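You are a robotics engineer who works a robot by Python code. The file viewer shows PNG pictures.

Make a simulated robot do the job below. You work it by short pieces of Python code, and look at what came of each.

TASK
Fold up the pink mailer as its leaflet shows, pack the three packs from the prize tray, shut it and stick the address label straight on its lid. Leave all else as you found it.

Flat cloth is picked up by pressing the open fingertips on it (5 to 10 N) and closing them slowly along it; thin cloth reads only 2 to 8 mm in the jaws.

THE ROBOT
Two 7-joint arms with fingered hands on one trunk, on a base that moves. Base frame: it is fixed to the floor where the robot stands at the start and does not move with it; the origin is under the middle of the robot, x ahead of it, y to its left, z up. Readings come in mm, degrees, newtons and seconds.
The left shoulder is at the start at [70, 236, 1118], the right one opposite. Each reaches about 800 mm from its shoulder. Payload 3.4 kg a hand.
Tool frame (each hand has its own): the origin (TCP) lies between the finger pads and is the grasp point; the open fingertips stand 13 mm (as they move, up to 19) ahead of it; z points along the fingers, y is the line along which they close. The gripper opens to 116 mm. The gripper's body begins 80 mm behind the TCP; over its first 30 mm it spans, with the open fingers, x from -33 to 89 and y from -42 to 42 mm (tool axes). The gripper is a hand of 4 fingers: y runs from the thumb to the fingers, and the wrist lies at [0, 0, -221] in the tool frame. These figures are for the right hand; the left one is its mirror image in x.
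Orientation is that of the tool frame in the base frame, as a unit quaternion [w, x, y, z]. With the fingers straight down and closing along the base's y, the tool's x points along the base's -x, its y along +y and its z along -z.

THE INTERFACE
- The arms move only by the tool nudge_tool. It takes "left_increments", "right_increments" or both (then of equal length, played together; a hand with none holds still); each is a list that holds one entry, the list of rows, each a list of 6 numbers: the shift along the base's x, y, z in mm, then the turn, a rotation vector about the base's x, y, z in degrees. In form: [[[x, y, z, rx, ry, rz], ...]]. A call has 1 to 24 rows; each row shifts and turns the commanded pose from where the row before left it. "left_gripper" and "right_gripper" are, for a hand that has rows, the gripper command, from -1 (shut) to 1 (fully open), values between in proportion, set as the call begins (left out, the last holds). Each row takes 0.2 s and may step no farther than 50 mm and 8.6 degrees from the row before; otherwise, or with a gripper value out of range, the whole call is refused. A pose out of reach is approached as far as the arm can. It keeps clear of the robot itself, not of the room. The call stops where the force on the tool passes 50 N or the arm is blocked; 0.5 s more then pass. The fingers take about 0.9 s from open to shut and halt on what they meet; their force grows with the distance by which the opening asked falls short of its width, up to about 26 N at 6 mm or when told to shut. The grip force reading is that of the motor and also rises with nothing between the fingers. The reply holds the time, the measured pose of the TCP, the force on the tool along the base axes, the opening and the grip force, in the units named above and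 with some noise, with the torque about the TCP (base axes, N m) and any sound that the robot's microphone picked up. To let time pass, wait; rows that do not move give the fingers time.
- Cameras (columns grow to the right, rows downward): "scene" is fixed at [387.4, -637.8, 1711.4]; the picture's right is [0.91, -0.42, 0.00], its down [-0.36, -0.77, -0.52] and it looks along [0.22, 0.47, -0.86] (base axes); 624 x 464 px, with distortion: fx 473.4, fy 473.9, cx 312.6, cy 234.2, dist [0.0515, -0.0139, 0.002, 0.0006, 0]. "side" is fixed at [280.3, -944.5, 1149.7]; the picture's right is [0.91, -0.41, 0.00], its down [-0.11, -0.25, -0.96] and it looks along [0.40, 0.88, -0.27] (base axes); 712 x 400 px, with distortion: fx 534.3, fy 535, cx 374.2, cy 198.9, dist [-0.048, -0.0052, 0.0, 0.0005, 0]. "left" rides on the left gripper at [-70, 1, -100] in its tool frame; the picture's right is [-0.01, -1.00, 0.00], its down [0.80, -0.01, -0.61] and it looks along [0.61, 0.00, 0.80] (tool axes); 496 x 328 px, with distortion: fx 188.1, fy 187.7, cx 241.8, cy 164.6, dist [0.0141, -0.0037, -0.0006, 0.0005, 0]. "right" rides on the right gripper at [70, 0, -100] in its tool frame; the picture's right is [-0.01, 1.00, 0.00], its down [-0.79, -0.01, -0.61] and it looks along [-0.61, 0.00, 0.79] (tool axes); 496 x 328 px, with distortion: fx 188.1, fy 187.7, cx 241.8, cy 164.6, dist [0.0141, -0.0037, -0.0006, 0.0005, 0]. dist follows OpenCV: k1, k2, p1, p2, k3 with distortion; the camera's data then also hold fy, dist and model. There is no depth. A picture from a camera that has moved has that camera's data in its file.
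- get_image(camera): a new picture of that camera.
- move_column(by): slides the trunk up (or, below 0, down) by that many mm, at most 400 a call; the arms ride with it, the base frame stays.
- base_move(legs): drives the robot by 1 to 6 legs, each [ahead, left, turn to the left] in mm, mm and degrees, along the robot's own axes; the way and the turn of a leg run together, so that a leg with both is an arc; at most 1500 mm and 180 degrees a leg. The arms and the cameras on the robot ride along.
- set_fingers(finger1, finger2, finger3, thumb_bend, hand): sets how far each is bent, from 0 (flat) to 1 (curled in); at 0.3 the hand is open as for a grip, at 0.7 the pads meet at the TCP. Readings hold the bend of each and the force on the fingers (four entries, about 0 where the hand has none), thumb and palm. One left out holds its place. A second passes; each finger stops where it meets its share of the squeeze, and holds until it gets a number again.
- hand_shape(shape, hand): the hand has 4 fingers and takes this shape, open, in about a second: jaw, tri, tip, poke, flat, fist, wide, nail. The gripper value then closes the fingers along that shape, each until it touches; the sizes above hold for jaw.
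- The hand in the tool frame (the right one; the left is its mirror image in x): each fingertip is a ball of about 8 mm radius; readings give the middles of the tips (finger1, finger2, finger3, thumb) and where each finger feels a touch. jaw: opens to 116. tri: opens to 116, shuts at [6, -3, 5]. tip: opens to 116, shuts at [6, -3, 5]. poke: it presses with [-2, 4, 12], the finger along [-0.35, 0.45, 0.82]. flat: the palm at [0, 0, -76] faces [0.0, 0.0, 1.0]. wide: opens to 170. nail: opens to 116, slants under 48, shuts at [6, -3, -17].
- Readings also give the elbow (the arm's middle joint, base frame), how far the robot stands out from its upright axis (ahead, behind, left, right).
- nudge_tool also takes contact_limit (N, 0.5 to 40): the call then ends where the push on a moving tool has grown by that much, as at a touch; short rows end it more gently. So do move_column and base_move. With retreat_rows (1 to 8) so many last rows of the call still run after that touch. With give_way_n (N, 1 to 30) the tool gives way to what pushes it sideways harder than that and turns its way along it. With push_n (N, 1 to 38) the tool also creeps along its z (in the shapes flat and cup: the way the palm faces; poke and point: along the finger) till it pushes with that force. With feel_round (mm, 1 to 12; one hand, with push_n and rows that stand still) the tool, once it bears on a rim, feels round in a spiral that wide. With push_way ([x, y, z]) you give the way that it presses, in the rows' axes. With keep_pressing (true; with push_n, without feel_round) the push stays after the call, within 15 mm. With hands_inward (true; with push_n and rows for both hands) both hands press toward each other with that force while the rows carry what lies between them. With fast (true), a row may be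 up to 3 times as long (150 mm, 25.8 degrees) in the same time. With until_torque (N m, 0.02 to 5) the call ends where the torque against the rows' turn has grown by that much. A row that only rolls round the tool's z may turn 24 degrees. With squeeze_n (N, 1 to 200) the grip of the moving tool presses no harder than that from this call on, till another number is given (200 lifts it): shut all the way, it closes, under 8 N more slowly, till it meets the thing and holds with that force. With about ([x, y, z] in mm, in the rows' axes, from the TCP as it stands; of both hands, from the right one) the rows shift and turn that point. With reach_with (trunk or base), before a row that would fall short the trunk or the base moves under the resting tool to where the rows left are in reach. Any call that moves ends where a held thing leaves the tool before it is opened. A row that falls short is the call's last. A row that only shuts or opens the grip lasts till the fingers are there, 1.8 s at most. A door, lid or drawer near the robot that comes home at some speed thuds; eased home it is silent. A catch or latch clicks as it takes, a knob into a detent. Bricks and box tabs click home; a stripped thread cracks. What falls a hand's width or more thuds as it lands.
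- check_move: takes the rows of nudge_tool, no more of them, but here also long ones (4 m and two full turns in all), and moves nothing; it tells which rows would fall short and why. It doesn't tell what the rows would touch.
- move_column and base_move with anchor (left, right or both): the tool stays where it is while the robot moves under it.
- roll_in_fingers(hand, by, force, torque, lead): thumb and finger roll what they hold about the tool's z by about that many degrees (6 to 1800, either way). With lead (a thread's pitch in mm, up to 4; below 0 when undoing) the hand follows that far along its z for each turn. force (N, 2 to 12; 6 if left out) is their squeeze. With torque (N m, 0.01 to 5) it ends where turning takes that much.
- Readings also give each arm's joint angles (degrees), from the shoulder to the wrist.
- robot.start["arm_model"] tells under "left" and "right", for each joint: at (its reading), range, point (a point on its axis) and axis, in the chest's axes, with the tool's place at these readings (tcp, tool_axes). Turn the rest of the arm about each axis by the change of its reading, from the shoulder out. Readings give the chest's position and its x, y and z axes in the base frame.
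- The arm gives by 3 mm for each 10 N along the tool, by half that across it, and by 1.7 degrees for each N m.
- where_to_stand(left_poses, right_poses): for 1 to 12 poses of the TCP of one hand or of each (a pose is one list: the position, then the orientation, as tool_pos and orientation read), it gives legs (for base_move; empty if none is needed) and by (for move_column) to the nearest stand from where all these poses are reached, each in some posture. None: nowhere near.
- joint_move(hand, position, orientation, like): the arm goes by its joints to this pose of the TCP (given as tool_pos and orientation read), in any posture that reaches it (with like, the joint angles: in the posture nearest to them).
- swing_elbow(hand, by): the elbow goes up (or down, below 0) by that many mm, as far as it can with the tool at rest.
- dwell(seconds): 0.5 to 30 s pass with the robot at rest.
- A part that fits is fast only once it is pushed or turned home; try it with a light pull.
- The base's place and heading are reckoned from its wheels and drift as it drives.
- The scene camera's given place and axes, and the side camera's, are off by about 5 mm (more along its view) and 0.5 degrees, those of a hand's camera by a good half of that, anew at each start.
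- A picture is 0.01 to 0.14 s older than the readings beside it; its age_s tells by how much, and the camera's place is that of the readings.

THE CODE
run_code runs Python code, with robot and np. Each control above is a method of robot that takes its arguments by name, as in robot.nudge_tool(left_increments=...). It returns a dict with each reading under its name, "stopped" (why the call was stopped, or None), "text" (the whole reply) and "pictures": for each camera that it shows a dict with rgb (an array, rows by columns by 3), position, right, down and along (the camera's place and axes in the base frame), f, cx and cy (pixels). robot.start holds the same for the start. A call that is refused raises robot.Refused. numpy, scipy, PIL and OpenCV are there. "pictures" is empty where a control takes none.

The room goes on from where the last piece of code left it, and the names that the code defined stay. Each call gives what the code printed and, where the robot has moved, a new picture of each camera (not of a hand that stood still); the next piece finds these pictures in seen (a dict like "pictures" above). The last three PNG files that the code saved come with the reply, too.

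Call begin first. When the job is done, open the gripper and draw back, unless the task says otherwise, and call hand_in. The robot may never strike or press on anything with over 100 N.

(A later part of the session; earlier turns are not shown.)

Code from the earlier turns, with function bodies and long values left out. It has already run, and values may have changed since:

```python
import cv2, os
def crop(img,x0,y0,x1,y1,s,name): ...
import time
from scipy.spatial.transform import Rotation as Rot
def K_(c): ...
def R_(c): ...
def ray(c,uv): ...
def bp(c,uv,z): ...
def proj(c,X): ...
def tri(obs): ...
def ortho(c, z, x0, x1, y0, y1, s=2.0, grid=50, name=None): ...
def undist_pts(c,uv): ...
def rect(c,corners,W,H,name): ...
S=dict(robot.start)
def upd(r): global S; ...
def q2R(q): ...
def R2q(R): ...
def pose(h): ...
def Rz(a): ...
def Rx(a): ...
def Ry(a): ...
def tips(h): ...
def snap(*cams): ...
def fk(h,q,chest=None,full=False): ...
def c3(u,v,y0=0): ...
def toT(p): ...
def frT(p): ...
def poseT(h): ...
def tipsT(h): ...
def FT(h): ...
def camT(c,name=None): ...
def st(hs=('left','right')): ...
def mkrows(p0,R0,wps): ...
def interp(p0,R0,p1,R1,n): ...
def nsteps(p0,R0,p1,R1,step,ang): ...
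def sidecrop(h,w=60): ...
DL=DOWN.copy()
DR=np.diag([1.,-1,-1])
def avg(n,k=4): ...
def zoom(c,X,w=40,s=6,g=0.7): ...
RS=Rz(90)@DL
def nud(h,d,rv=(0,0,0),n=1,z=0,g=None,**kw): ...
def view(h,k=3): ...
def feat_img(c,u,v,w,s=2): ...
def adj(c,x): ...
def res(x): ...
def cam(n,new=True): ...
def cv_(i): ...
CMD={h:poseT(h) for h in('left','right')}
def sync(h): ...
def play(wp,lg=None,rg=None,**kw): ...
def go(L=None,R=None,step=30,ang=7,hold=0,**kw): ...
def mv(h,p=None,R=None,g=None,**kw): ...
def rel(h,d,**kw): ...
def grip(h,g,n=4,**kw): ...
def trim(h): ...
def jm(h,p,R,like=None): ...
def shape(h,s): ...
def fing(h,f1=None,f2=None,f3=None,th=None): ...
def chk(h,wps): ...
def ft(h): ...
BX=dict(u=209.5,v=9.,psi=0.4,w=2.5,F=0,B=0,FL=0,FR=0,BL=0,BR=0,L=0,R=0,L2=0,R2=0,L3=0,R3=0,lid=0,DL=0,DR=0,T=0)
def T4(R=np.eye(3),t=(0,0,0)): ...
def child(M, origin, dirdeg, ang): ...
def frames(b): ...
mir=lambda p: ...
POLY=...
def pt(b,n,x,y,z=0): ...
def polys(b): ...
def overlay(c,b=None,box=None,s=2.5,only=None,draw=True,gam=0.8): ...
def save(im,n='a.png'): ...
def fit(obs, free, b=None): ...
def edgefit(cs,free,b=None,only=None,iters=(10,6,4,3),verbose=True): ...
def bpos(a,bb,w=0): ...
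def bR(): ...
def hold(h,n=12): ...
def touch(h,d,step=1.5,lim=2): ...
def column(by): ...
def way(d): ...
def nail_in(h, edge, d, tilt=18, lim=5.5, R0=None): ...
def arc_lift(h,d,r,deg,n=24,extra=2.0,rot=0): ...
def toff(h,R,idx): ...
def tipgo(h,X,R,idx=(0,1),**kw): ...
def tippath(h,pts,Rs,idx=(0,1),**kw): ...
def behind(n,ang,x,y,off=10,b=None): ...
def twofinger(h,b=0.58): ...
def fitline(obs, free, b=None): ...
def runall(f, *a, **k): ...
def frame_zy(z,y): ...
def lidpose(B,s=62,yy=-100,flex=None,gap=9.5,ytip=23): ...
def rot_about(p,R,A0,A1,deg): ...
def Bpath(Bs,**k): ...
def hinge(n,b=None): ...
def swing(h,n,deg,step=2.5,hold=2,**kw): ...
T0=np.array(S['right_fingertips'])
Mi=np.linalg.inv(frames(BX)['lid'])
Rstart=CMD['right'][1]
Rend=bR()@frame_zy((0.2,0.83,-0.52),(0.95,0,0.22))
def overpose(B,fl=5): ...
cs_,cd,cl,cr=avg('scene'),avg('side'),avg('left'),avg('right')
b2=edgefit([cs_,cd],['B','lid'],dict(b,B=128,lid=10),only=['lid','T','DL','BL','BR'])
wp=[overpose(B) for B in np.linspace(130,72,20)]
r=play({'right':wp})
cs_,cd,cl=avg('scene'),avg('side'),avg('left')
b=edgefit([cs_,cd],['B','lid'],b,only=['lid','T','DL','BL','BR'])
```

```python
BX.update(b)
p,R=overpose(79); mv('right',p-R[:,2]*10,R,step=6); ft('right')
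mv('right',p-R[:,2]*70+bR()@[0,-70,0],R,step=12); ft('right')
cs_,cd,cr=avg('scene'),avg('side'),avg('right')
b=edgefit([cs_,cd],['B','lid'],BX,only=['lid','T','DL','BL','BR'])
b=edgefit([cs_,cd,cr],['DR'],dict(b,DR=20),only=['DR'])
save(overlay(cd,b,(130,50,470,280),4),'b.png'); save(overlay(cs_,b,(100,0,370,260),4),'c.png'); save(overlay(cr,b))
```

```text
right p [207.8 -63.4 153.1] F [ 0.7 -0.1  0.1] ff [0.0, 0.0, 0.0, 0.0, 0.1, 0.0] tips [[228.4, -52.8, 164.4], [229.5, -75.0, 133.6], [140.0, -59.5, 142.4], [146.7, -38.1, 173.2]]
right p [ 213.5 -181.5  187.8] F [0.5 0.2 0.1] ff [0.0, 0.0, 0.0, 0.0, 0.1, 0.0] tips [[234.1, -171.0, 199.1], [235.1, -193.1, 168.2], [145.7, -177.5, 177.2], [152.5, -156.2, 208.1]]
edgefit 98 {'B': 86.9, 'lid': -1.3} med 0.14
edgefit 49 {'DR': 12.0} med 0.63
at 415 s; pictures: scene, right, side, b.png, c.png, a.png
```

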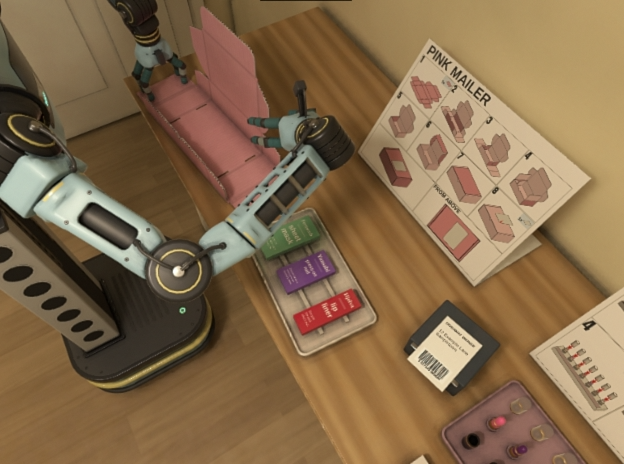

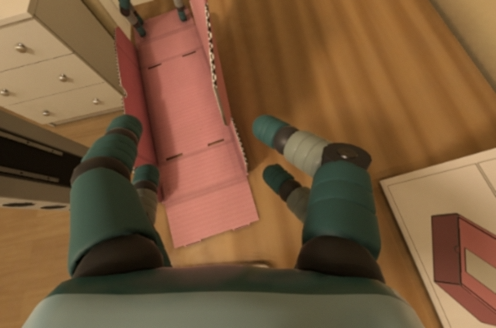

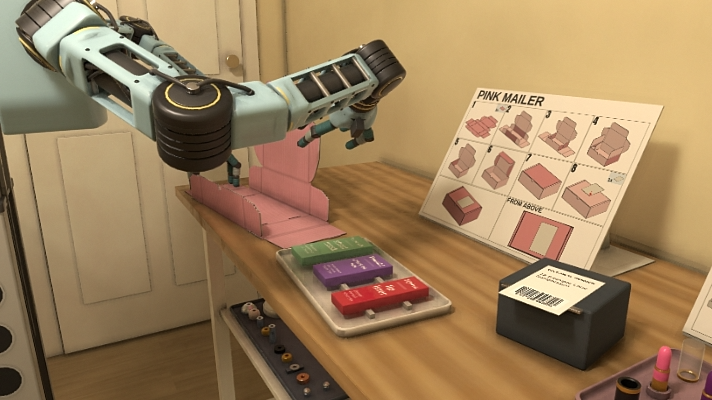

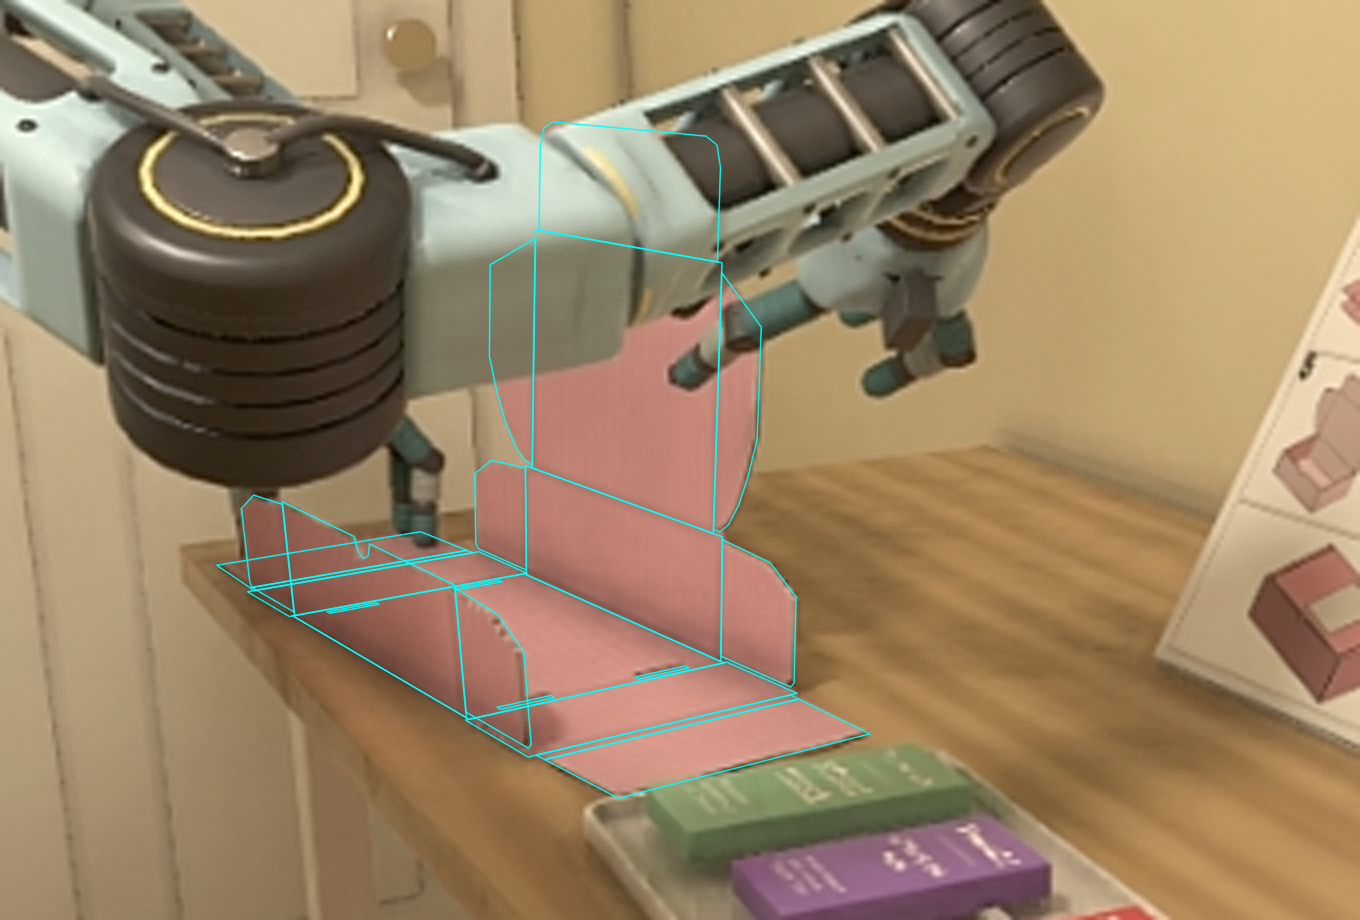

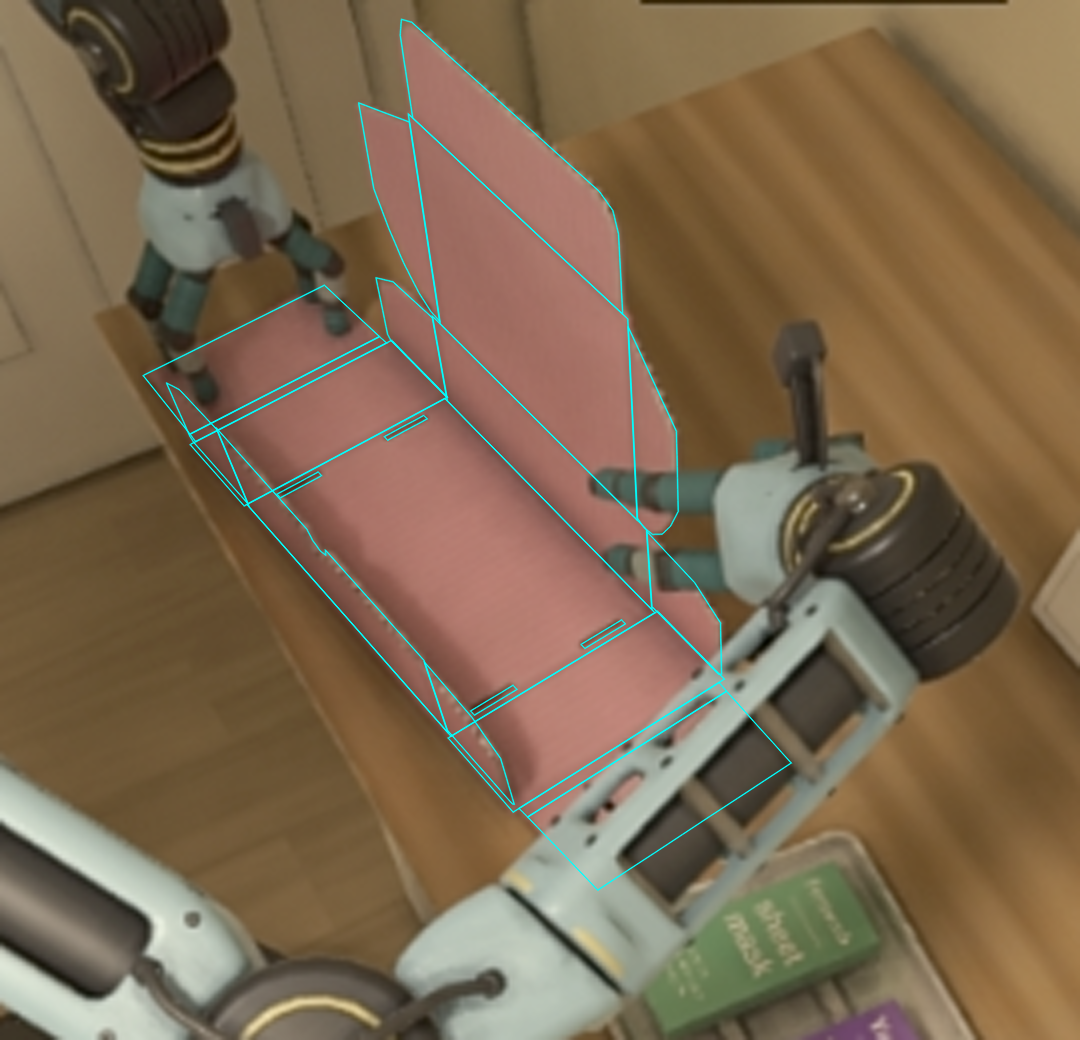

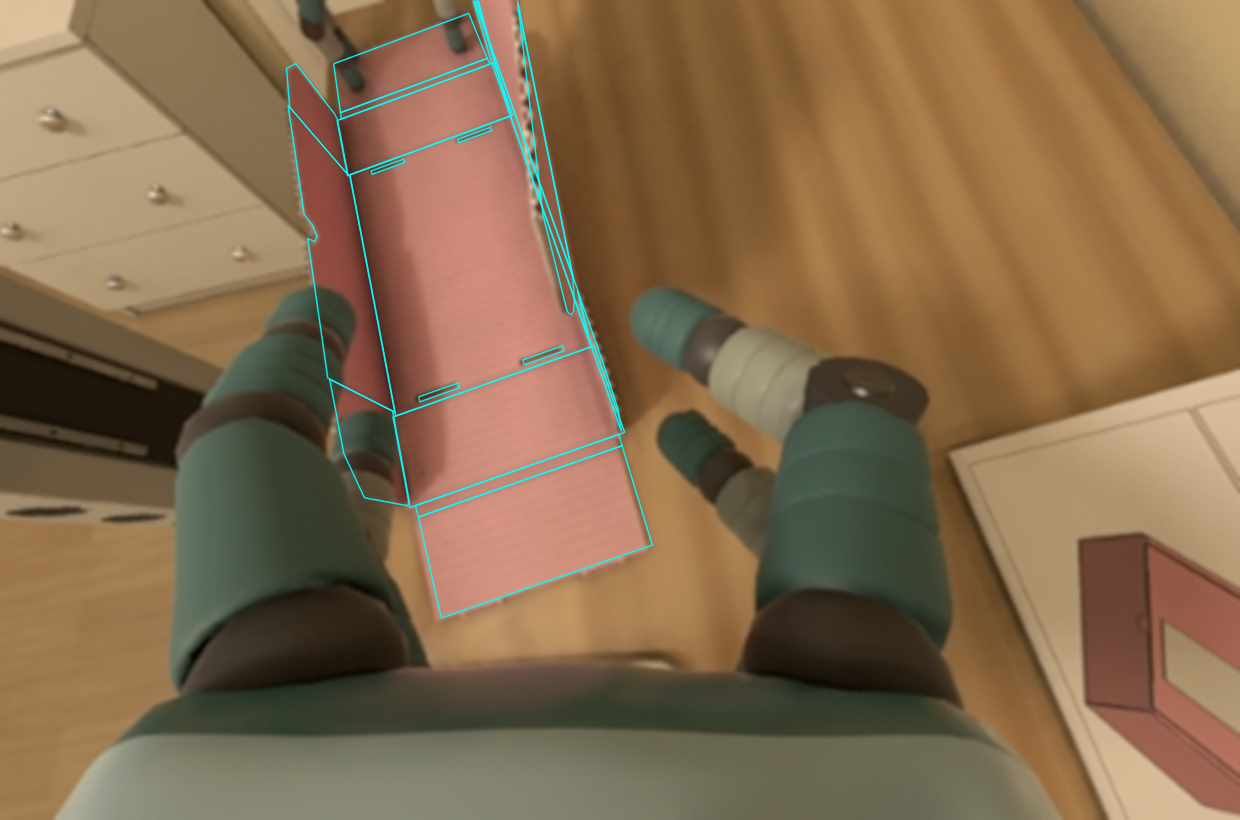

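```python
BX.update(b)
from matplotlib.path import Path as MPath
def seg(A,B,r0,r1,n): return [np.r_[np.array(A)+(np.array(B)-np.array(A))*t,r0+(r1-r0)*t] for t in np.linspace(0,1,n)]
def knuckle(tip,side):
    y,z=tip[1]*side-29,tip[2]+90; d=min(np.hypot(y,z),105.9); a=np.arctan2(y,z)+np.arccos((d*d+52**2-54**2)/(2*d*52))
    return np.array([tip[0],side*(29+52*np.sin(a)),-90+52*np.cos(a)])
def handmodel(h,T=None):
    T=np.array(S[h+'_fingertips'] if T is None else T,float); m=1 if h=='right' else -1; sp=[];lab=[]
    for i,t in enumerate(T):
        s=1 if i<2 else -1; k=knuckle(t,s); b0=np.array([np.sign(t[0])*19,s*29,-90])
        sp.append(np.r_[t,8]);lab.append('tip%d'%i)
        q=seg(t,k,8,10.5,7)[1:]; sp+=q;lab+=['dist%d'%i]*len(q)
        q=seg(k,b0,11,11.5,6); sp+=q;lab+=['prox%d'%i]*len(q)
    for x in(-19,0,19):
        for y in(-28,-9,9,28):
            for z in(-92,-110): sp.append([x,y,z,14]);lab.append('body')
    q=seg((0,0,-130),(0,0,-180),32,32,3);sp+=q;lab+=['neck']*3
    sp.append([0,0,-221,50]);lab.append('wrist')
    q=seg((m*38,0,-112),(m*62,0,-112),8,8,3)+[[m*76,0,-108,16],[m*65,0,-130,8]];sp+=q;lab+=['cam']*5
    q=seg((-m*38,0,-102),(-m*38,0,-124),11,11,3);sp+=q;lab+=['box']*3
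    return np.array(sp,float),np.array(lab)
def pdist(Xl,poly):
    poly=np.array(poly,float); xy=Xl[:,:2]; ins=MPath(poly).contains_points(xy)
    A=poly;E=np.roll(poly,-1,0)-A; t=np.clip(((xy[:,None]-A)*E).sum(-1)/(E*E).sum(-1),0,1)
    d=np.linalg.norm(xy[:,None]-(A+t[...,None]*E),axis=-1).min(1); d[ins]=0
    return np.hypot(d,Xl[:,2]+1)-1
def clear(hm,p,R,b,skip=(),top=3):
    sp,lab=hm; X=sp[:,:3]@R.T+p; f=frames(b); out=[]
    for n,poly in POLY.items():
        M=f[n]; d=pdist((X-M[:3,3])@M[:3,:3],poly)-sp[:,3]
        for l,nn in skip:
            if nn==n: d[np.char.startswith(lab,l)]=99
        i=d.argmin(); out.append((round(float(d[i]),1),str(lab[i]),n))
    d=X[:,2]-sp[:,3]; i=d.argmin(); out.append((round(float(d[i]),1),str(lab[i]),'table'))
    # tray with packs
    dd=np.maximum(np.maximum(np.array([40,-570,0])-X,X-np.array([225,-262,32])),0); d=np.linalg.norm(dd,axis=1)-sp[:,3]; i=d.argmin(); out.append((round(float(d[i]),1),str(lab[i]),'tray'))
    return sorted(out)[:top]
def drawhand(im,c,h,box,s):
    sp,_=handmodel(h);p,R=poseT(h);X=sp[:,:3]@R.T+p;uv=(proj(c,X)-box[:2]+.5)*s;z=(X-c['position'])@c['along']
    for q,r,zz in zip(uv,sp[:,3],z): cv2.circle(im,(int(q[0]),int(q[1])),int(r*c['f']/zz*s),(255,255,0),1)
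    return im
box=np.array((110,0,380,230)); im=overlay(cs_,BX,tuple(box),5,draw=False); drawhand(im,cs_,'left',box,5);drawhand(im,cs_,'right',box,5); save(im)
box=np.array((200,20,440,200)); im=overlay(cd,BX,tuple(box),5,draw=False); drawhand(im,cd,'right',box,5); save(im,'b.png')
print(clear(handmodel('left'),*poseT('left'),BX,top=6))
```

```text
Traceback (most recent call last):
  File "code63", line 3, in <module>
    from matplotlib.path import Path as MPath
ModuleNotFoundError: No module named 'matplotlib'
at 415 s; pictures: none, as the robot has not moved
```

```python
def seg(A,B,r0,r1,n): return [np.r_[np.array(A)+(np.array(B)-np.array(A))*t,r0+(r1-r0)*t] for t in np.linspace(0,1,n)]
def knuckle(tip,side):
    y,z=tip[1]*side-29,tip[2]+90; d=min(np.hypot(y,z),105.9); a=np.arctan2(y,z)+np.arccos((d*d+52**2-54**2)/(2*d*52))
    return np.array([tip[0],side*(29+52*np.sin(a)),-90+52*np.cos(a)])
def handmodel(h,T=None):
    T=np.array(S[h+'_fingertips'] if T is None else T,float); m=1 if h=='right' else -1; sp=[];lab=[]
    for i,t in enumerate(T):
        s=1 if i<2 else -1; k=knuckle(t,s); b0=np.array([np.sign(t[0])*19,s*29,-90])
        sp.append(np.r_[t,8]);lab.append('tip%d'%i)
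        q=seg(t,k,8,10.5,7)[1:]; sp+=q;lab+=['dist%d'%i]*len(q)
        q=seg(k,b0,11,11.5,6); sp+=q;lab+=['prox%d'%i]*len(q)
    for x in(-19,0,19):
        for y in(-28,-9,9,28):
            for z in(-92,-110): sp.append([x,y,z,14]);lab.append('body')
    q=seg((0,0,-130),(0,0,-180),32,32,3);sp+=q;lab+=['neck']*3
    sp.append([0,0,-221,50]);lab.append('wrist')
    q=seg((m*38,0,-112),(m*62,0,-112),8,8,3)+[[m*76,0,-108,16],[m*65,0,-130,8]];sp+=q;lab+=['cam']*5
    q=seg((-m*38,0,-102),(-m*38,0,-124),11,11,3);sp+=q;lab+=['box']*3
    return np.array(sp,float),np.array(lab)
def pdist(Xl,poly):
    A=np.array(poly,float); xy=Xl[:,:2]; Bn=np.roll(A,-1,0); E=Bn-A
    cr_=((A[:,1]>xy[:,1:2])!=(Bn[:,1]>xy[:,1:2]))&(xy[:,0:1]<A[:,0]+(xy[:,1:2]-A[:,1])*E[:,0]/np.where(E[:,1]==0,1e-9,E[:,1]))
    ins=cr_.sum(1)%2==1
    t=np.clip(((xy[:,None]-A)*E).sum(-1)/(E*E).sum(-1),0,1)
    d=np.linalg.norm(xy[:,None]-(A+t[...,None]*E),axis=-1).min(1); d[ins]=0
    return np.hypot(d,Xl[:,2]+1)-1
def clear(hm,p,R,b,skip=(),top=3,f=None):
    sp,lab=hm; X=sp[:,:3]@R.T+p; f=f or frames(b); out=[]
    for n,poly in POLY.items():
        M=f[n]; d=pdist((X-M[:3,3])@M[:3,:3],poly)-sp[:,3]
        for l,nn in skip:
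            if nn==n: d[np.char.startswith(lab,l)]=99
        i=d.argmin(); out.append((round(float(d[i]),1),str(lab[i]),n))
    d=X[:,2]-sp[:,3]; i=d.argmin(); out.append((round(float(d[i]),1),str(lab[i]),'table'))
    dd=np.maximum(np.maximum(np.array([40,-570,0])-X,X-np.array([225,-262,32])),0); d=np.linalg.norm(dd,axis=1)-sp[:,3]; i=d.argmin(); out.append((round(float(d[i]),1),str(lab[i]),'tray'))
    return sorted(out)[:top]
def drawhand(im,c,h,box,s):
    sp,_=handmodel(h);p,R=poseT(h);X=sp[:,:3]@R.T+p;uv=(proj(c,X)-box[:2]+.5)*s;z=(X-c['position'])@c['along']
    for q,r,zz in zip(uv,sp[:,3],z): cv2.circle(im,(int(q[0]),int(q[1])),int(r*c['f']/zz*s),(255,255,0),1)
    return im
box=np.array((110,0,380,230)); im=overlay(cs_,BX,tuple(box),5,draw=False); drawhand(im,cs_,'left',box,5);drawhand(im,cs_,'right',box,5); save(im)
box=np.array((200,20,440,200)); im=overlay(cd,BX,tuple(box),5,draw=False); drawhand(im,cd,'right',box,5); save(im,'b.png')
print(clear(handmodel('left'),*poseT('left'),BX,top=6))
```

```text
[(0.0, 'tip2', 'L3'), (2.5, 'tip2', 'table'), (10.7, 'tip2', 'L2'), (18.0, 'tip1', 'L'), (20.1, 'prox1', 'FL'), (20.5, 'prox2', 'BL')]
at 415 s; pictures: a.png, b.png
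```

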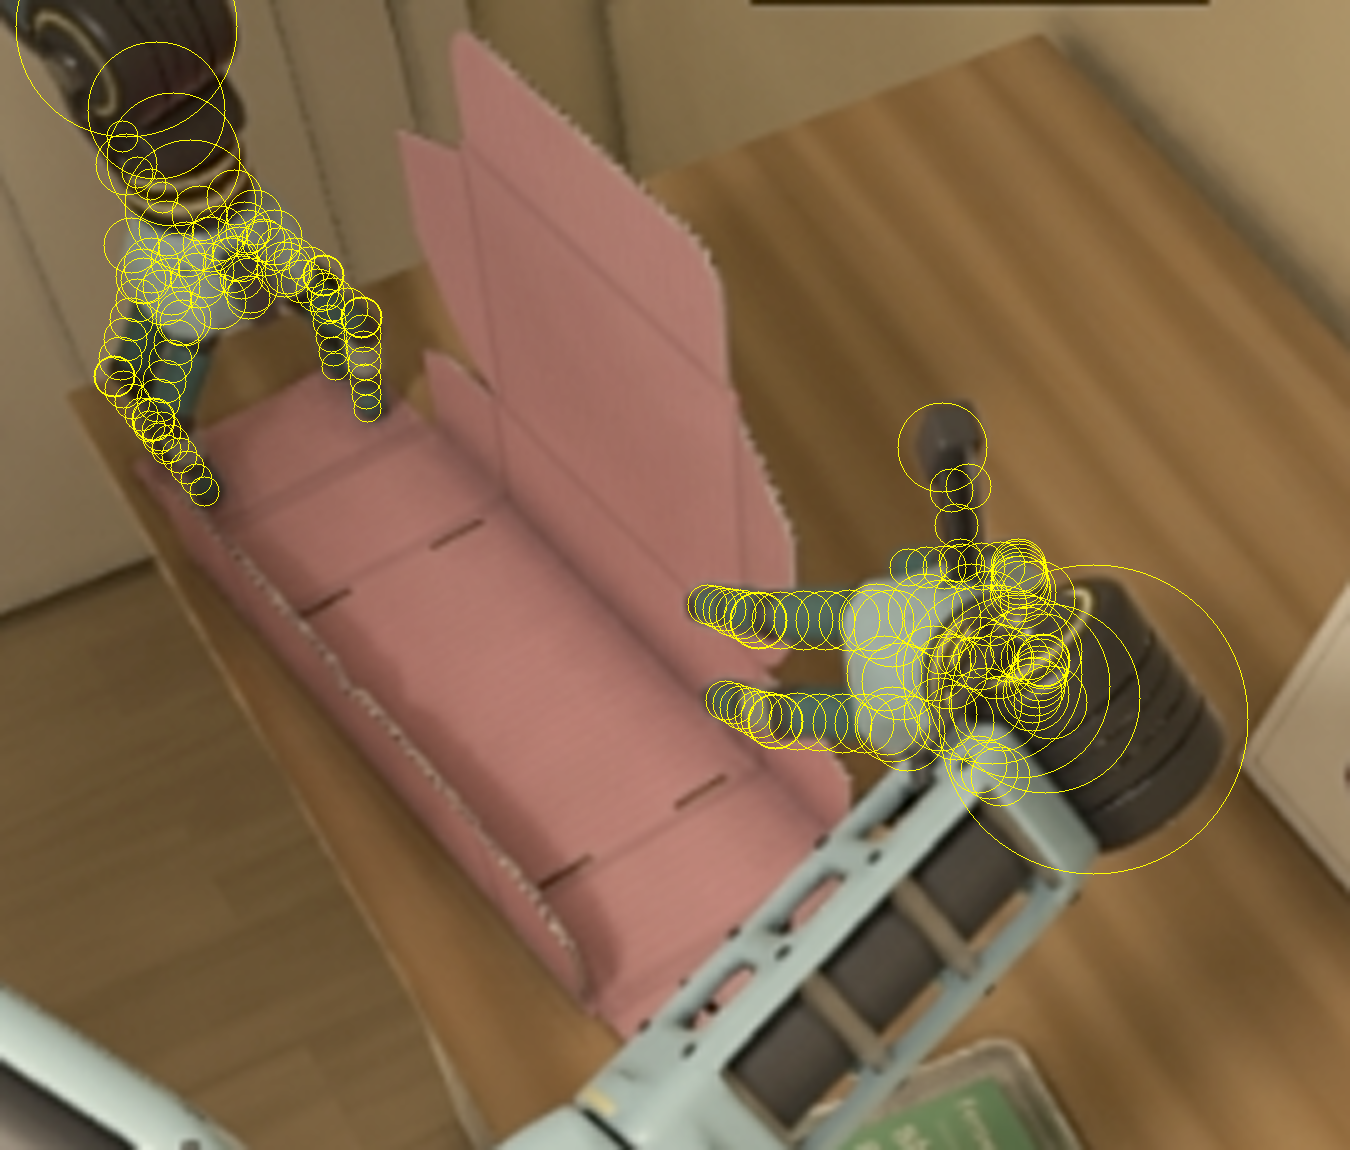

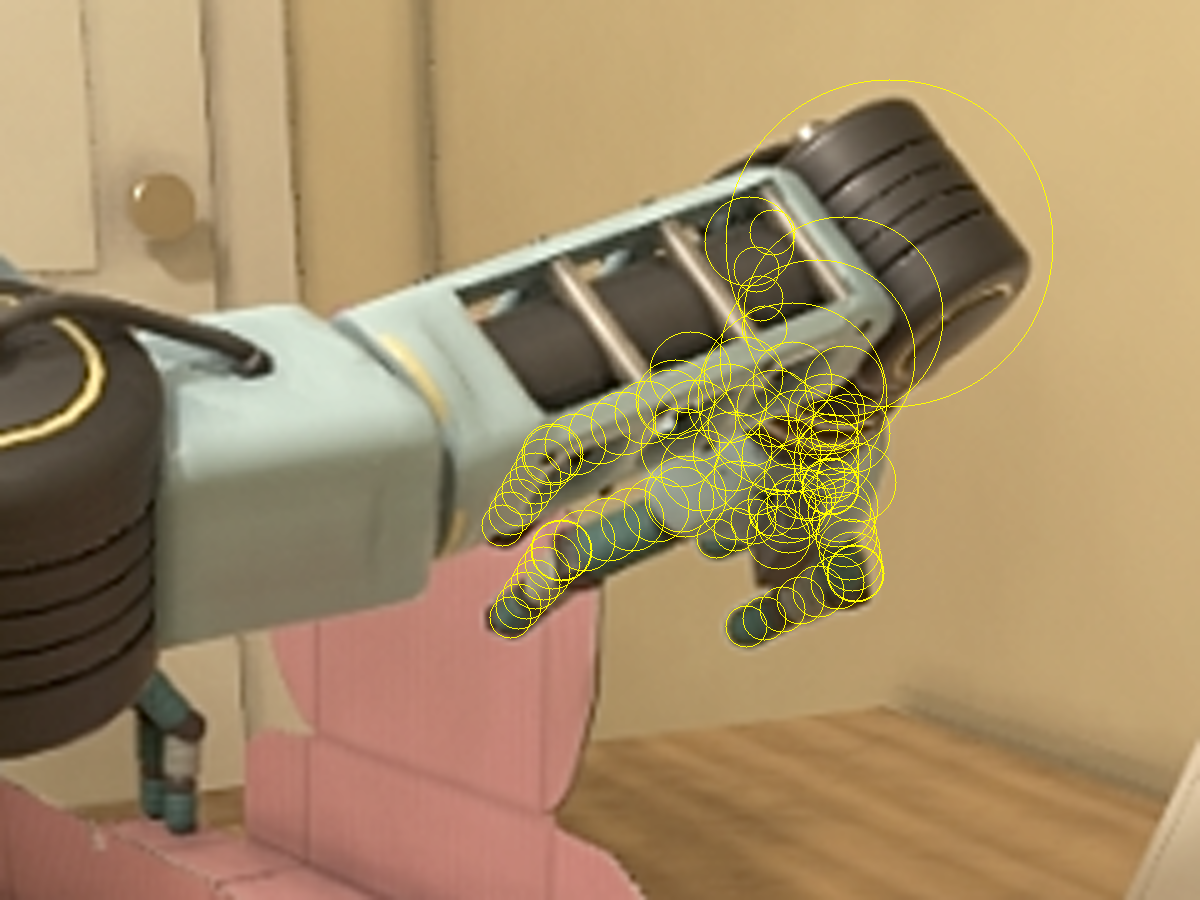

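```python
_hm0=handmodel
def handmodel(h,T=None):
    sp,lab=_hm0(h,T); m=1 if h=='right' else -1
    sp[lab=='box']=np.array(seg((-m*39,0,-94),(-m*39,0,-118),12,12,3)); return sp,lab
def jawT(h,g):
    m=1 if h=='right' else -1; y=8+58*(g+1)/2; return np.array([[19*m,y,5],[-19*m,y,5],[-19*m,-y,5],[19*m,-y,5]],float)
def ori(h,yaw,tu,tv):
    # yaw about the vertical from the natural pose, then lean of the fingers toward +u and +v
    z=np.array([np.tan(np.radians(tu)),np.tan(np.radians(tv)),-1]);z/=np.linalg.norm(z); ax=np.cross([0,0,-1],z); s=np.linalg.norm(ax)
    Q=np.eye(3) if s<1e-9 else Rot.from_rotvec(ax/s*np.arcsin(s)).as_matrix()
    return Q@Rz(yaw)@(DR if h=='right' else DL)
EY=dict(FL=1,FR=-1,BL=-1,BR=1)
def earpts(n,angs,x,y,b=None): return [pt(dict(b or BX,**{n:a}),n,x,EY[n]*y,-10) for a in angs]
def search_ear(h,n,b,N=1500,seed=0):
    rng=np.random.default_rng(seed); m=1 if h=='right' else -1; out=[]
    angs=[-12,20,50,80,105,132]; fs=[frames(dict(b,**{n:max(a,b[n])})) for a in angs]; HM={g:handmodel(h,jawT(h,g)) for g in(-0.9,-0.3,0.4,1)}
    for k in range(N):
        g=rng.choice(list(HM)); i=rng.integers(4); yaw=m*rng.uniform(-130,70); tu=rng.uniform(-10,35); tv=m*rng.uniform(0,50); x=rng.uniform(44,54);y=rng.uniform(30,46)
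        R=ori(h,yaw,tu,tv); T=jawT(h,g)[i]; mn=99
        for X,f in zip(earpts(n,angs,x,y,b),fs):
            c=clear(HM[g],X-R@T,R,b,skip=[('tip%d'%i,n)],top=3,f=f)
            c=[(d+(6 if (l=='dist%d'%i and nn==n) else 0),l,nn) for d,l,nn in c]; mn=min(mn,min(c)[0])
            if mn<2: break
        if mn>=2: out.append((round(mn,1),float(g),int(i),round(yaw),round(tu),round(tv),round(x),round(y)))
    return sorted(out,reverse=True)[:8]
t0=time.time()
print(*search_ear('right','FR',BX),sep='\n'); print(time.time()-t0)
print(*search_ear('right','BR',dict(BX,FR=90),N=2500),sep='\n')
```

```text
(8.2, 1.0, 2, -84, -1, 33, 46, 41)
(8.0, 1.0, 0, 67, -6, 37, 51, 42)
(7.9, 1.0, 2, -90, -3, 28, 54, 44)
(7.6, 0.4, 1, 16, 1, 36, 49, 42)
(7.0, 0.4, 2, -108, 2, 40, 48, 45)
(7.0, 0.4, 2, -116, 6, 28, 54, 43)
(6.9, 0.4, 2, -113, 9, 20, 46, 45)
(6.7, 1.0, 0, 63, -9, 26, 48, 34)
21.04047703742981
(6.6, 1.0, 2, -54, -10, 22, 47, 46)
(6.3, 1.0, 2, -67, -9, 19, 53, 38)
(6.1, 1.0, 2, -63, -7, 22, 52, 43)
(5.6, 1.0, 2, -90, -3, 28, 54, 44)
(4.8, 1.0, 2, -84, -1, 33, 46, 41)
(3.5, 0.4, 2, -44, 11, 11, 49, 42)
(3.0, 1.0, 2, -82, 5, 17, 49, 46)
(2.1, 1.0, 1, -112, 29, 44, 53, 43)
at 415 s; pictures: none, as the robot has not moved
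```

```python
def pathclear(h,wps,b,T=None,skip=(),n=4,start=True):
    hm=handmodel(h,T); f=frames(b); prev=CMD[h] if start else wps[0]; out=[]
    for w in wps:
        out.append(min(clear(hm,p,R,b,skip,1,f)[0] for p,R in interp(*prev,np.array(w[0],float),w[1],n))); prev=(np.array(w[0],float),w[1])
    return out
def follow(h,wps,step=25,ang=7,**kw):
    for p,R in wps: r=runall(mv,h,p,R,step=step,ang=ang,**kw)
    return r
def playall(h,wp,**kw):
    for i in range(4):
        r=play({h:wp},**kw)
        if not(r['stopped'] and 'left the tool' in r['stopped']): break
        k=int(np.argmin([np.linalg.norm(w[0]-CMD[h][0]) for w in wp])); wp=wp[min(k+1,len(wp)-1):]
    return r
def earplan(h,n,g,i,yaw,tu,tv,x,y,amax=133):
    R=ori(h,yaw,tu,tv); T=jawT(h,g); P_=lambda a,up=0:(earpts(n,[a],x,y)[0]-R@T[i]+[0,0,up],R)
    return dict(T=T,R=R,P=P_,pre=[P_(-14,60),P_(-14)],arc=[P_(a) for a in np.linspace(-8,amax,22)]+[P_(amax)]*2,back=[P_(a) for a in np.linspace(amax-8,60,9)],out=[P_(55,70)])
shape('right','jaw')
E=earplan('right','FR',0.4,1,16,1,36,49,42)
via=[((170,-230,150),ori('right',40,5,40))]
print(pathclear('right',via+E['pre'],BX,E['T'])); print(chk('right',via+E['pre']+E['arc'][::5]+E['out']))
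print(pathclear('right',[E['back'][-1]]+E['out'],dict(BX,FR=90),E['T'],start=False))
```

```text
[(53.5, 'tip3', 'DR'), (34.0, 'tip1', 'FR'), (6.1, 'dist0', 'FR')]
every row is in reach
right fingertips at the last pose, as now bent (base frame): [[541.0, 40.0, 913.0], [506.0, 29.0, 906.0], [459.0, 127.0, 980.0], [494.0, 139.0, 987.0]]
[(20.1, 'cam', 'DR'), (23.1, 'cam', 'DR')]
at 416 s; pictures: scene, right, side
```

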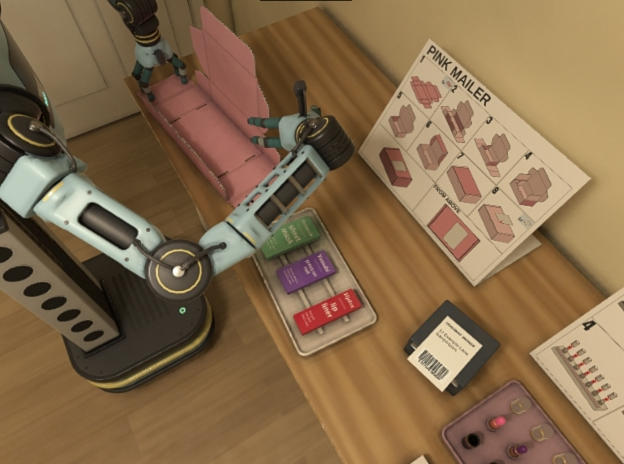

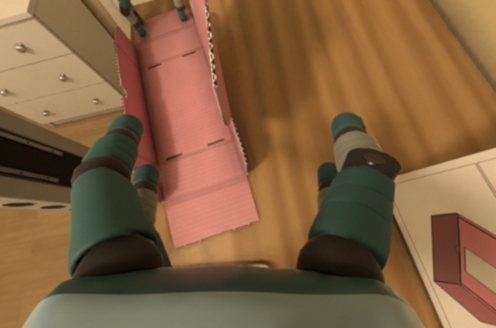

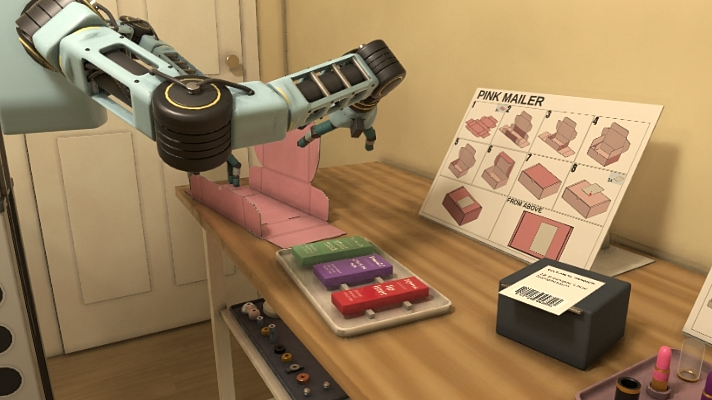

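```python
def do_ear(h,n,E,g,via):
    grip(h,g,3); follow(h,via+E['pre'][:1]); trim(h); mv(h,*E['pre'][0]); mv(h,*E['pre'][1],step=10,contact_limit=3); ft(h)
    playall(h,E['arc']); ft(h)
    c=avg(h); b=dict(BX,**{n:130}); im=overlay(c,b,s=1.5)
    playall(h,E['back']); follow(h,E['out'],step=15); ft(h)
    c=avg(h); save(np.hstack([im,overlay(c,dict(BX,**{n:90}),s=1.5)])); return c
c=do_ear('right','FR',E,0.4,via)
cd=avg('side'); save(overlay(cd,dict(BX,FR=90),(170,130,370,270),6),'b.png')
```

```text
trim right [ 0. -0.  2.] [-0.   0.1 -0.1]
right p [  42.8 -106.2   77.6] F [-0.   0.9  0.2] ff [0.0, 0.0, 0.0, 0.0, 0.1, 0.0] tips [[74.6, -136.2, 50.5], [37.6, -144.9, 43.2], [12.1, -69.4, 96.9], [47.5, -61.3, 103.6]]
right p [ 96.1 -27.7  77.6] F [ 0.3 -1.3  0.5] ff [0.1, 1.1, 0.0, 0.0, 0.0, 0.0] tips [[127.9, -57.6, 50.5], [91.7, -68.3, 43.3], [65.2, 9.0, 96.9], [100.6, 17.1, 103.6]]
right p [ 94.5 -88.4 150.3] F [-1.1  0.4 -0.2] ff [0.0, 0.0, 0.0, 0.0, 0.0, 0.0] tips [[126.5, -118.0, 123.2], [89.7, -127.3, 116.0], [63.4, -51.8, 169.7], [98.7, -43.5, 176.4]]
at 434 s; pictures: scene, right, side, a.png, b.png
```

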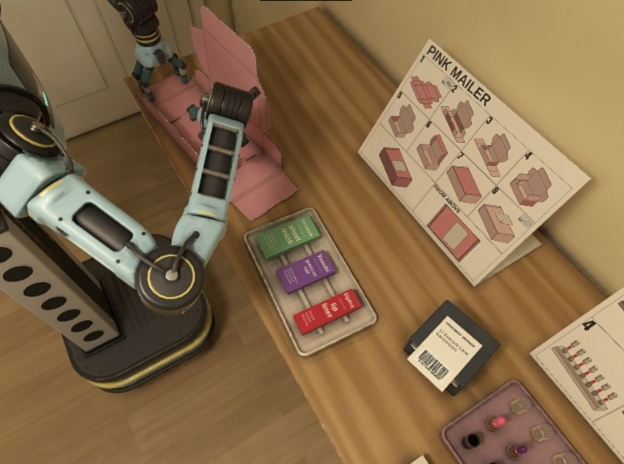

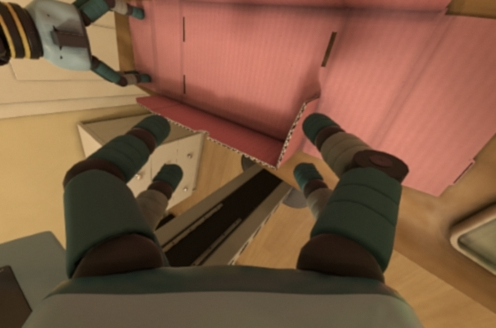

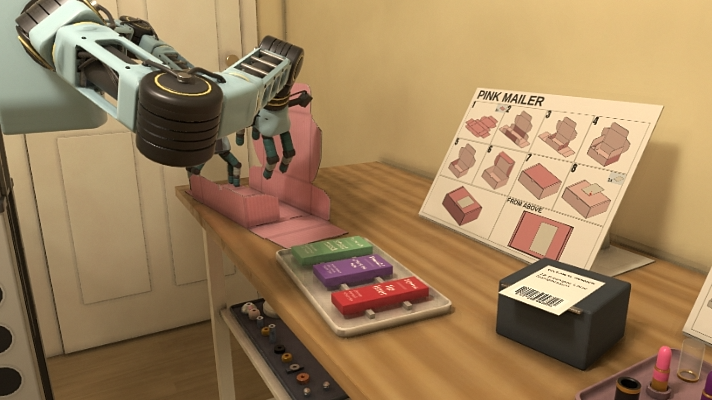

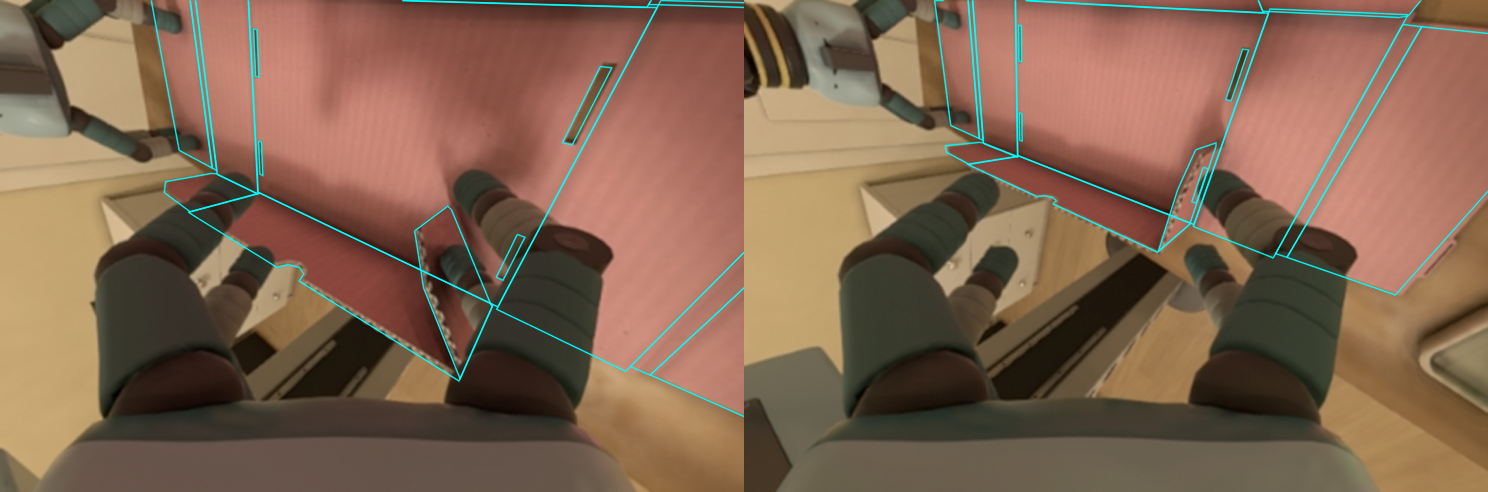

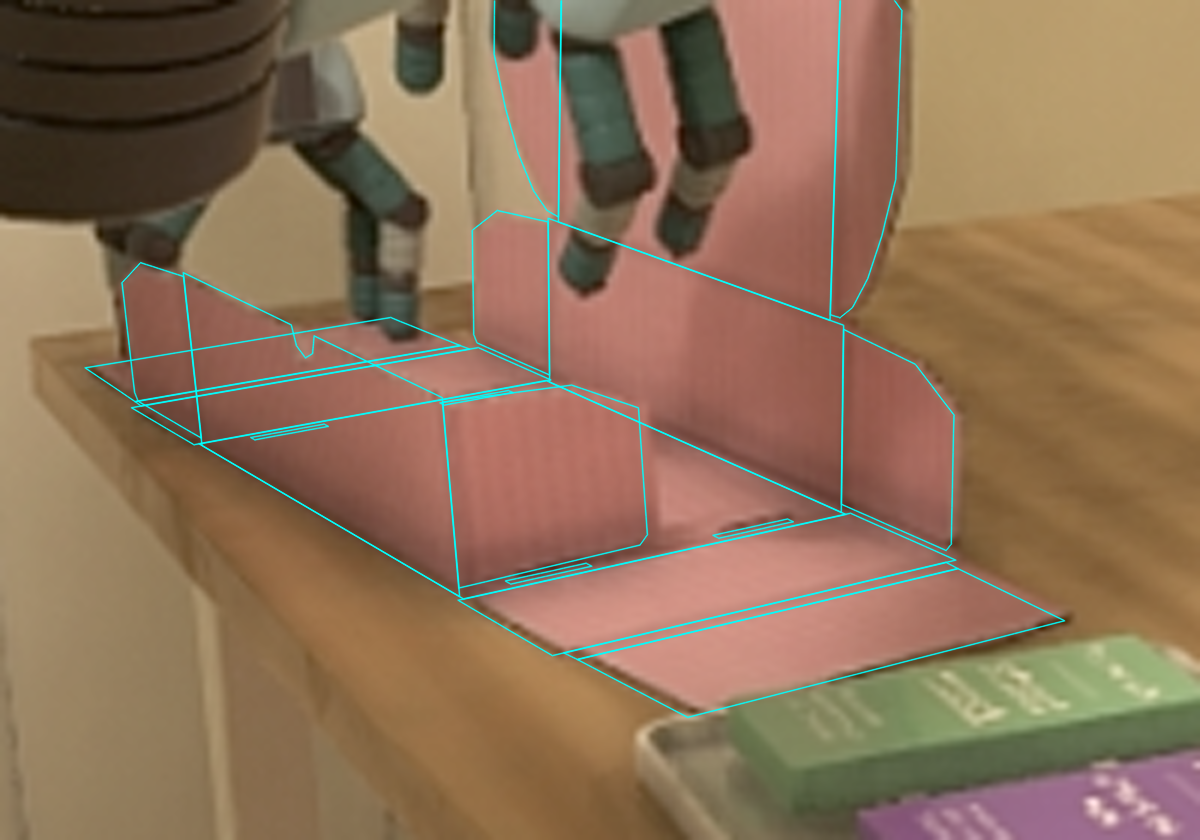

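```python
BX['FR']=89
BX.update(edgefit([avg('scene'),cd],['u','v','psi'],BX,only=['R3','L3','T','DL']))
for cfg in [(1.0,2,-54,-10,22,47,46),(1.0,2,-90,-3,28,54,44),(1.0,2,-67,-9,22,52,43)]:
    E=earplan('right','BR',*cfg); P_=E['P']; p,R=P_(-14); side=bR()@[0,-1,0]
    E['pre']=[(p+side*45+[0,0,45],R),(p,R)]; p,R=P_(55); E['out']=[(p+side*25+[0,0,15],R),(p+side*50+[0,0,80],R)]
    via=[((130,-230,150),ori('right',-30,0,30))]
    print(cfg,pathclear('right',via+E['pre'],BX,E['T']),pathclear('right',[E['back'][-1]]+E['out'],dict(BX,BR=90),E['T'],start=False))
    print([clear(handmodel('right',E['T']),*P_(a),dict(BX,BR=max(a,0)),skip=[('tip2','BR'),('dist2','BR')],top=1)[0] for a in range(-10,140,20)])
    print(chk('right',via+E['pre']+E['arc'][::5]+E['out'])[:200])
```

```text
edgefit 156 {'u': 112.2, 'v': 25.4, 'psi': 9.1} med 0.36
(1.0, 2, -54, -10, 22, 47, 46) [(45.1, 'tip3', 'DR'), (25.9, 'tip0', 'tray'), (9.6, 'dist2', 'BR')] [(13.4, 'tip0', 'R3'), (13.6, 'tip0', 'tray'), (19.1, 'tip0', 'tray')]
[(10.5, 'tip0', 'R3'), (11.4, 'tip0', 'R3'), (12.3, 'tip0', 'R3'), (13.1, 'tip0', 'R3'), (13.7, 'tip0', 'R3'), (14.2, 'tip0', 'R3'), (14.2, 'tip0', 'R3'), (11.8, 'prox3', 'DR')]
every row is in reach
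right fingertips at the last pose, as now bent (base frame): [[533.0, -84.0, 904.0], [509.0, -59.0, 919.0], [582.0, 4.0, 928.0], [606.0, -21.0, 913.0]]
(1.0, 2, -90, -3, 28, 54, 44) [(45.1, 'tip3', 'DR'), (29.7, 'tip2', 'DR'), (8.9, 'dist2', 'BR')] [(17.5, 'tip1', 'F'), (21.8, 'tip1', 'F'), (42.0, 'tip2', 'DR')]
[(10.8, 'tip3', 'BR'), (11.1, 'tip3', 'BR'), (17.2, 'tip3', 'BR'), (17.7, 'tip1', 'FR'), (18.8, 'tip1', 'F'), (18.4, 'tip2', 'FR'), (16.5, 'dist2', 'FR'), (15.5, 'dist1', 'F')]
every row is in reach
right fingertips at the last pose, as now bent (base frame): [[481.0, -36.0, 915.0], [478.0, -3.0, 933.0], [573.0, 8.0, 928.0], [577.0, -25.0, 911.0]]
(1.0, 2, -67, -9, 22, 52, 43) [(45.1, 'tip3', 'DR'), (32.5, 'tip2', 'DR'), (10.4, 'dist2', 'BR')] [(22.0, 'tip3', 'R'), (25.7, 'tip3', 'R2'), (35.0, 'tip0', 'tray')]
[(17.3, 'tip0', 'R3'), (18.3, 'tip0', 'R3'), (19.3, 'tip0', 'R3'), (21.1, 'tip0', 'R3'), (22.3, 'tip3', 'R'), (20.3, 'tip2', 'FR'), (19.4, 'dist2', 'FR'), (13.4, 'dist1', 'F')]
every row is in reach
right fingertips at the last pose, as now bent (base frame): [[509.0, -74.0, 910.0], [492.0, -43.0, 925.0], [576.0, 3.0, 926.0], [594.0, -27.0, 911.0]]
at 434 s; pictures: scene, side
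```

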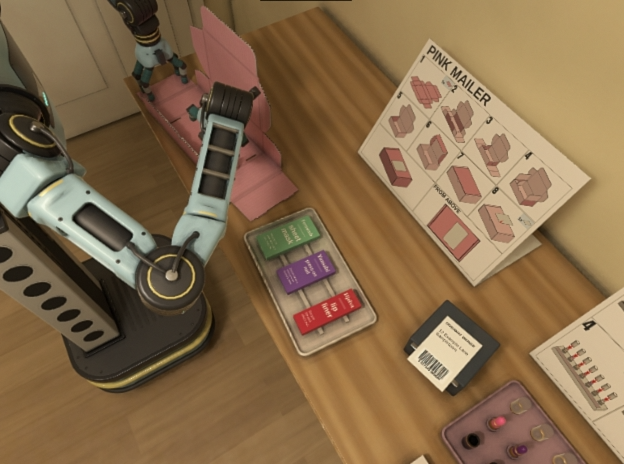

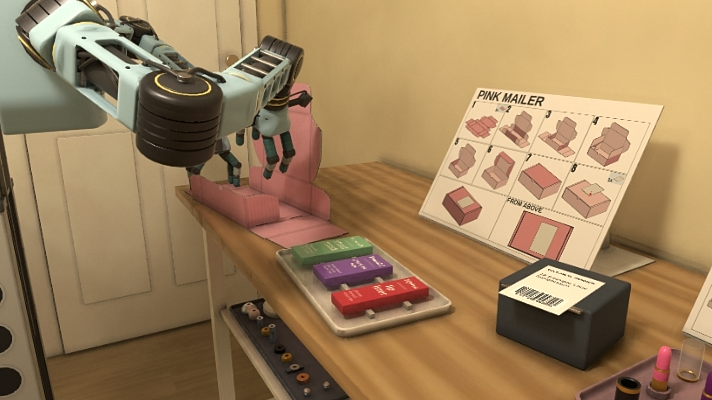

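```python
c=do_ear('right','BR',E,1.0,via)
cd=avg('side'); save(overlay(cd,dict(BX,BR=90),(170,130,370,270),6),'b.png')
```

```text
trim right [ 0.2  1.4 -2.5] [-0.1 -0.3  0.5]
right p [ 180.3 -162.9   42.3] F [-0.5 -0.2 -0.1] ff [0.1, 0.1, 0.0, 0.0, 0.0, 0.0] tips [[125.0, -202.8, 29.9], [112.2, -170.8, 45.2], [233.0, -119.9, 45.0], [247.3, -151.0, 31.2]]
right p [102.2 -96.4  45.1] F [-0.2 -1.8  0.5] ff [0.0, 0.1, 1.1, 0.0, 0.0, 0.0] tips [[46.8, -136.2, 32.6], [34.1, -104.2, 48.0], [155.0, -53.8, 49.0], [169.3, -84.7, 33.9]]
right p [ 127.5 -210.5  122.4] F [ 0.5  0.4 -0.6] ff [0.1, 0.0, 0.0, 0.1, 0.1, 0.1] tips [[72.2, -250.3, 109.9], [59.4, -218.3, 125.2], [180.5, -167.7, 127.5], [194.6, -198.7, 111.4]]
at 453 s; pictures: scene, right, side, a.png, b.png
```

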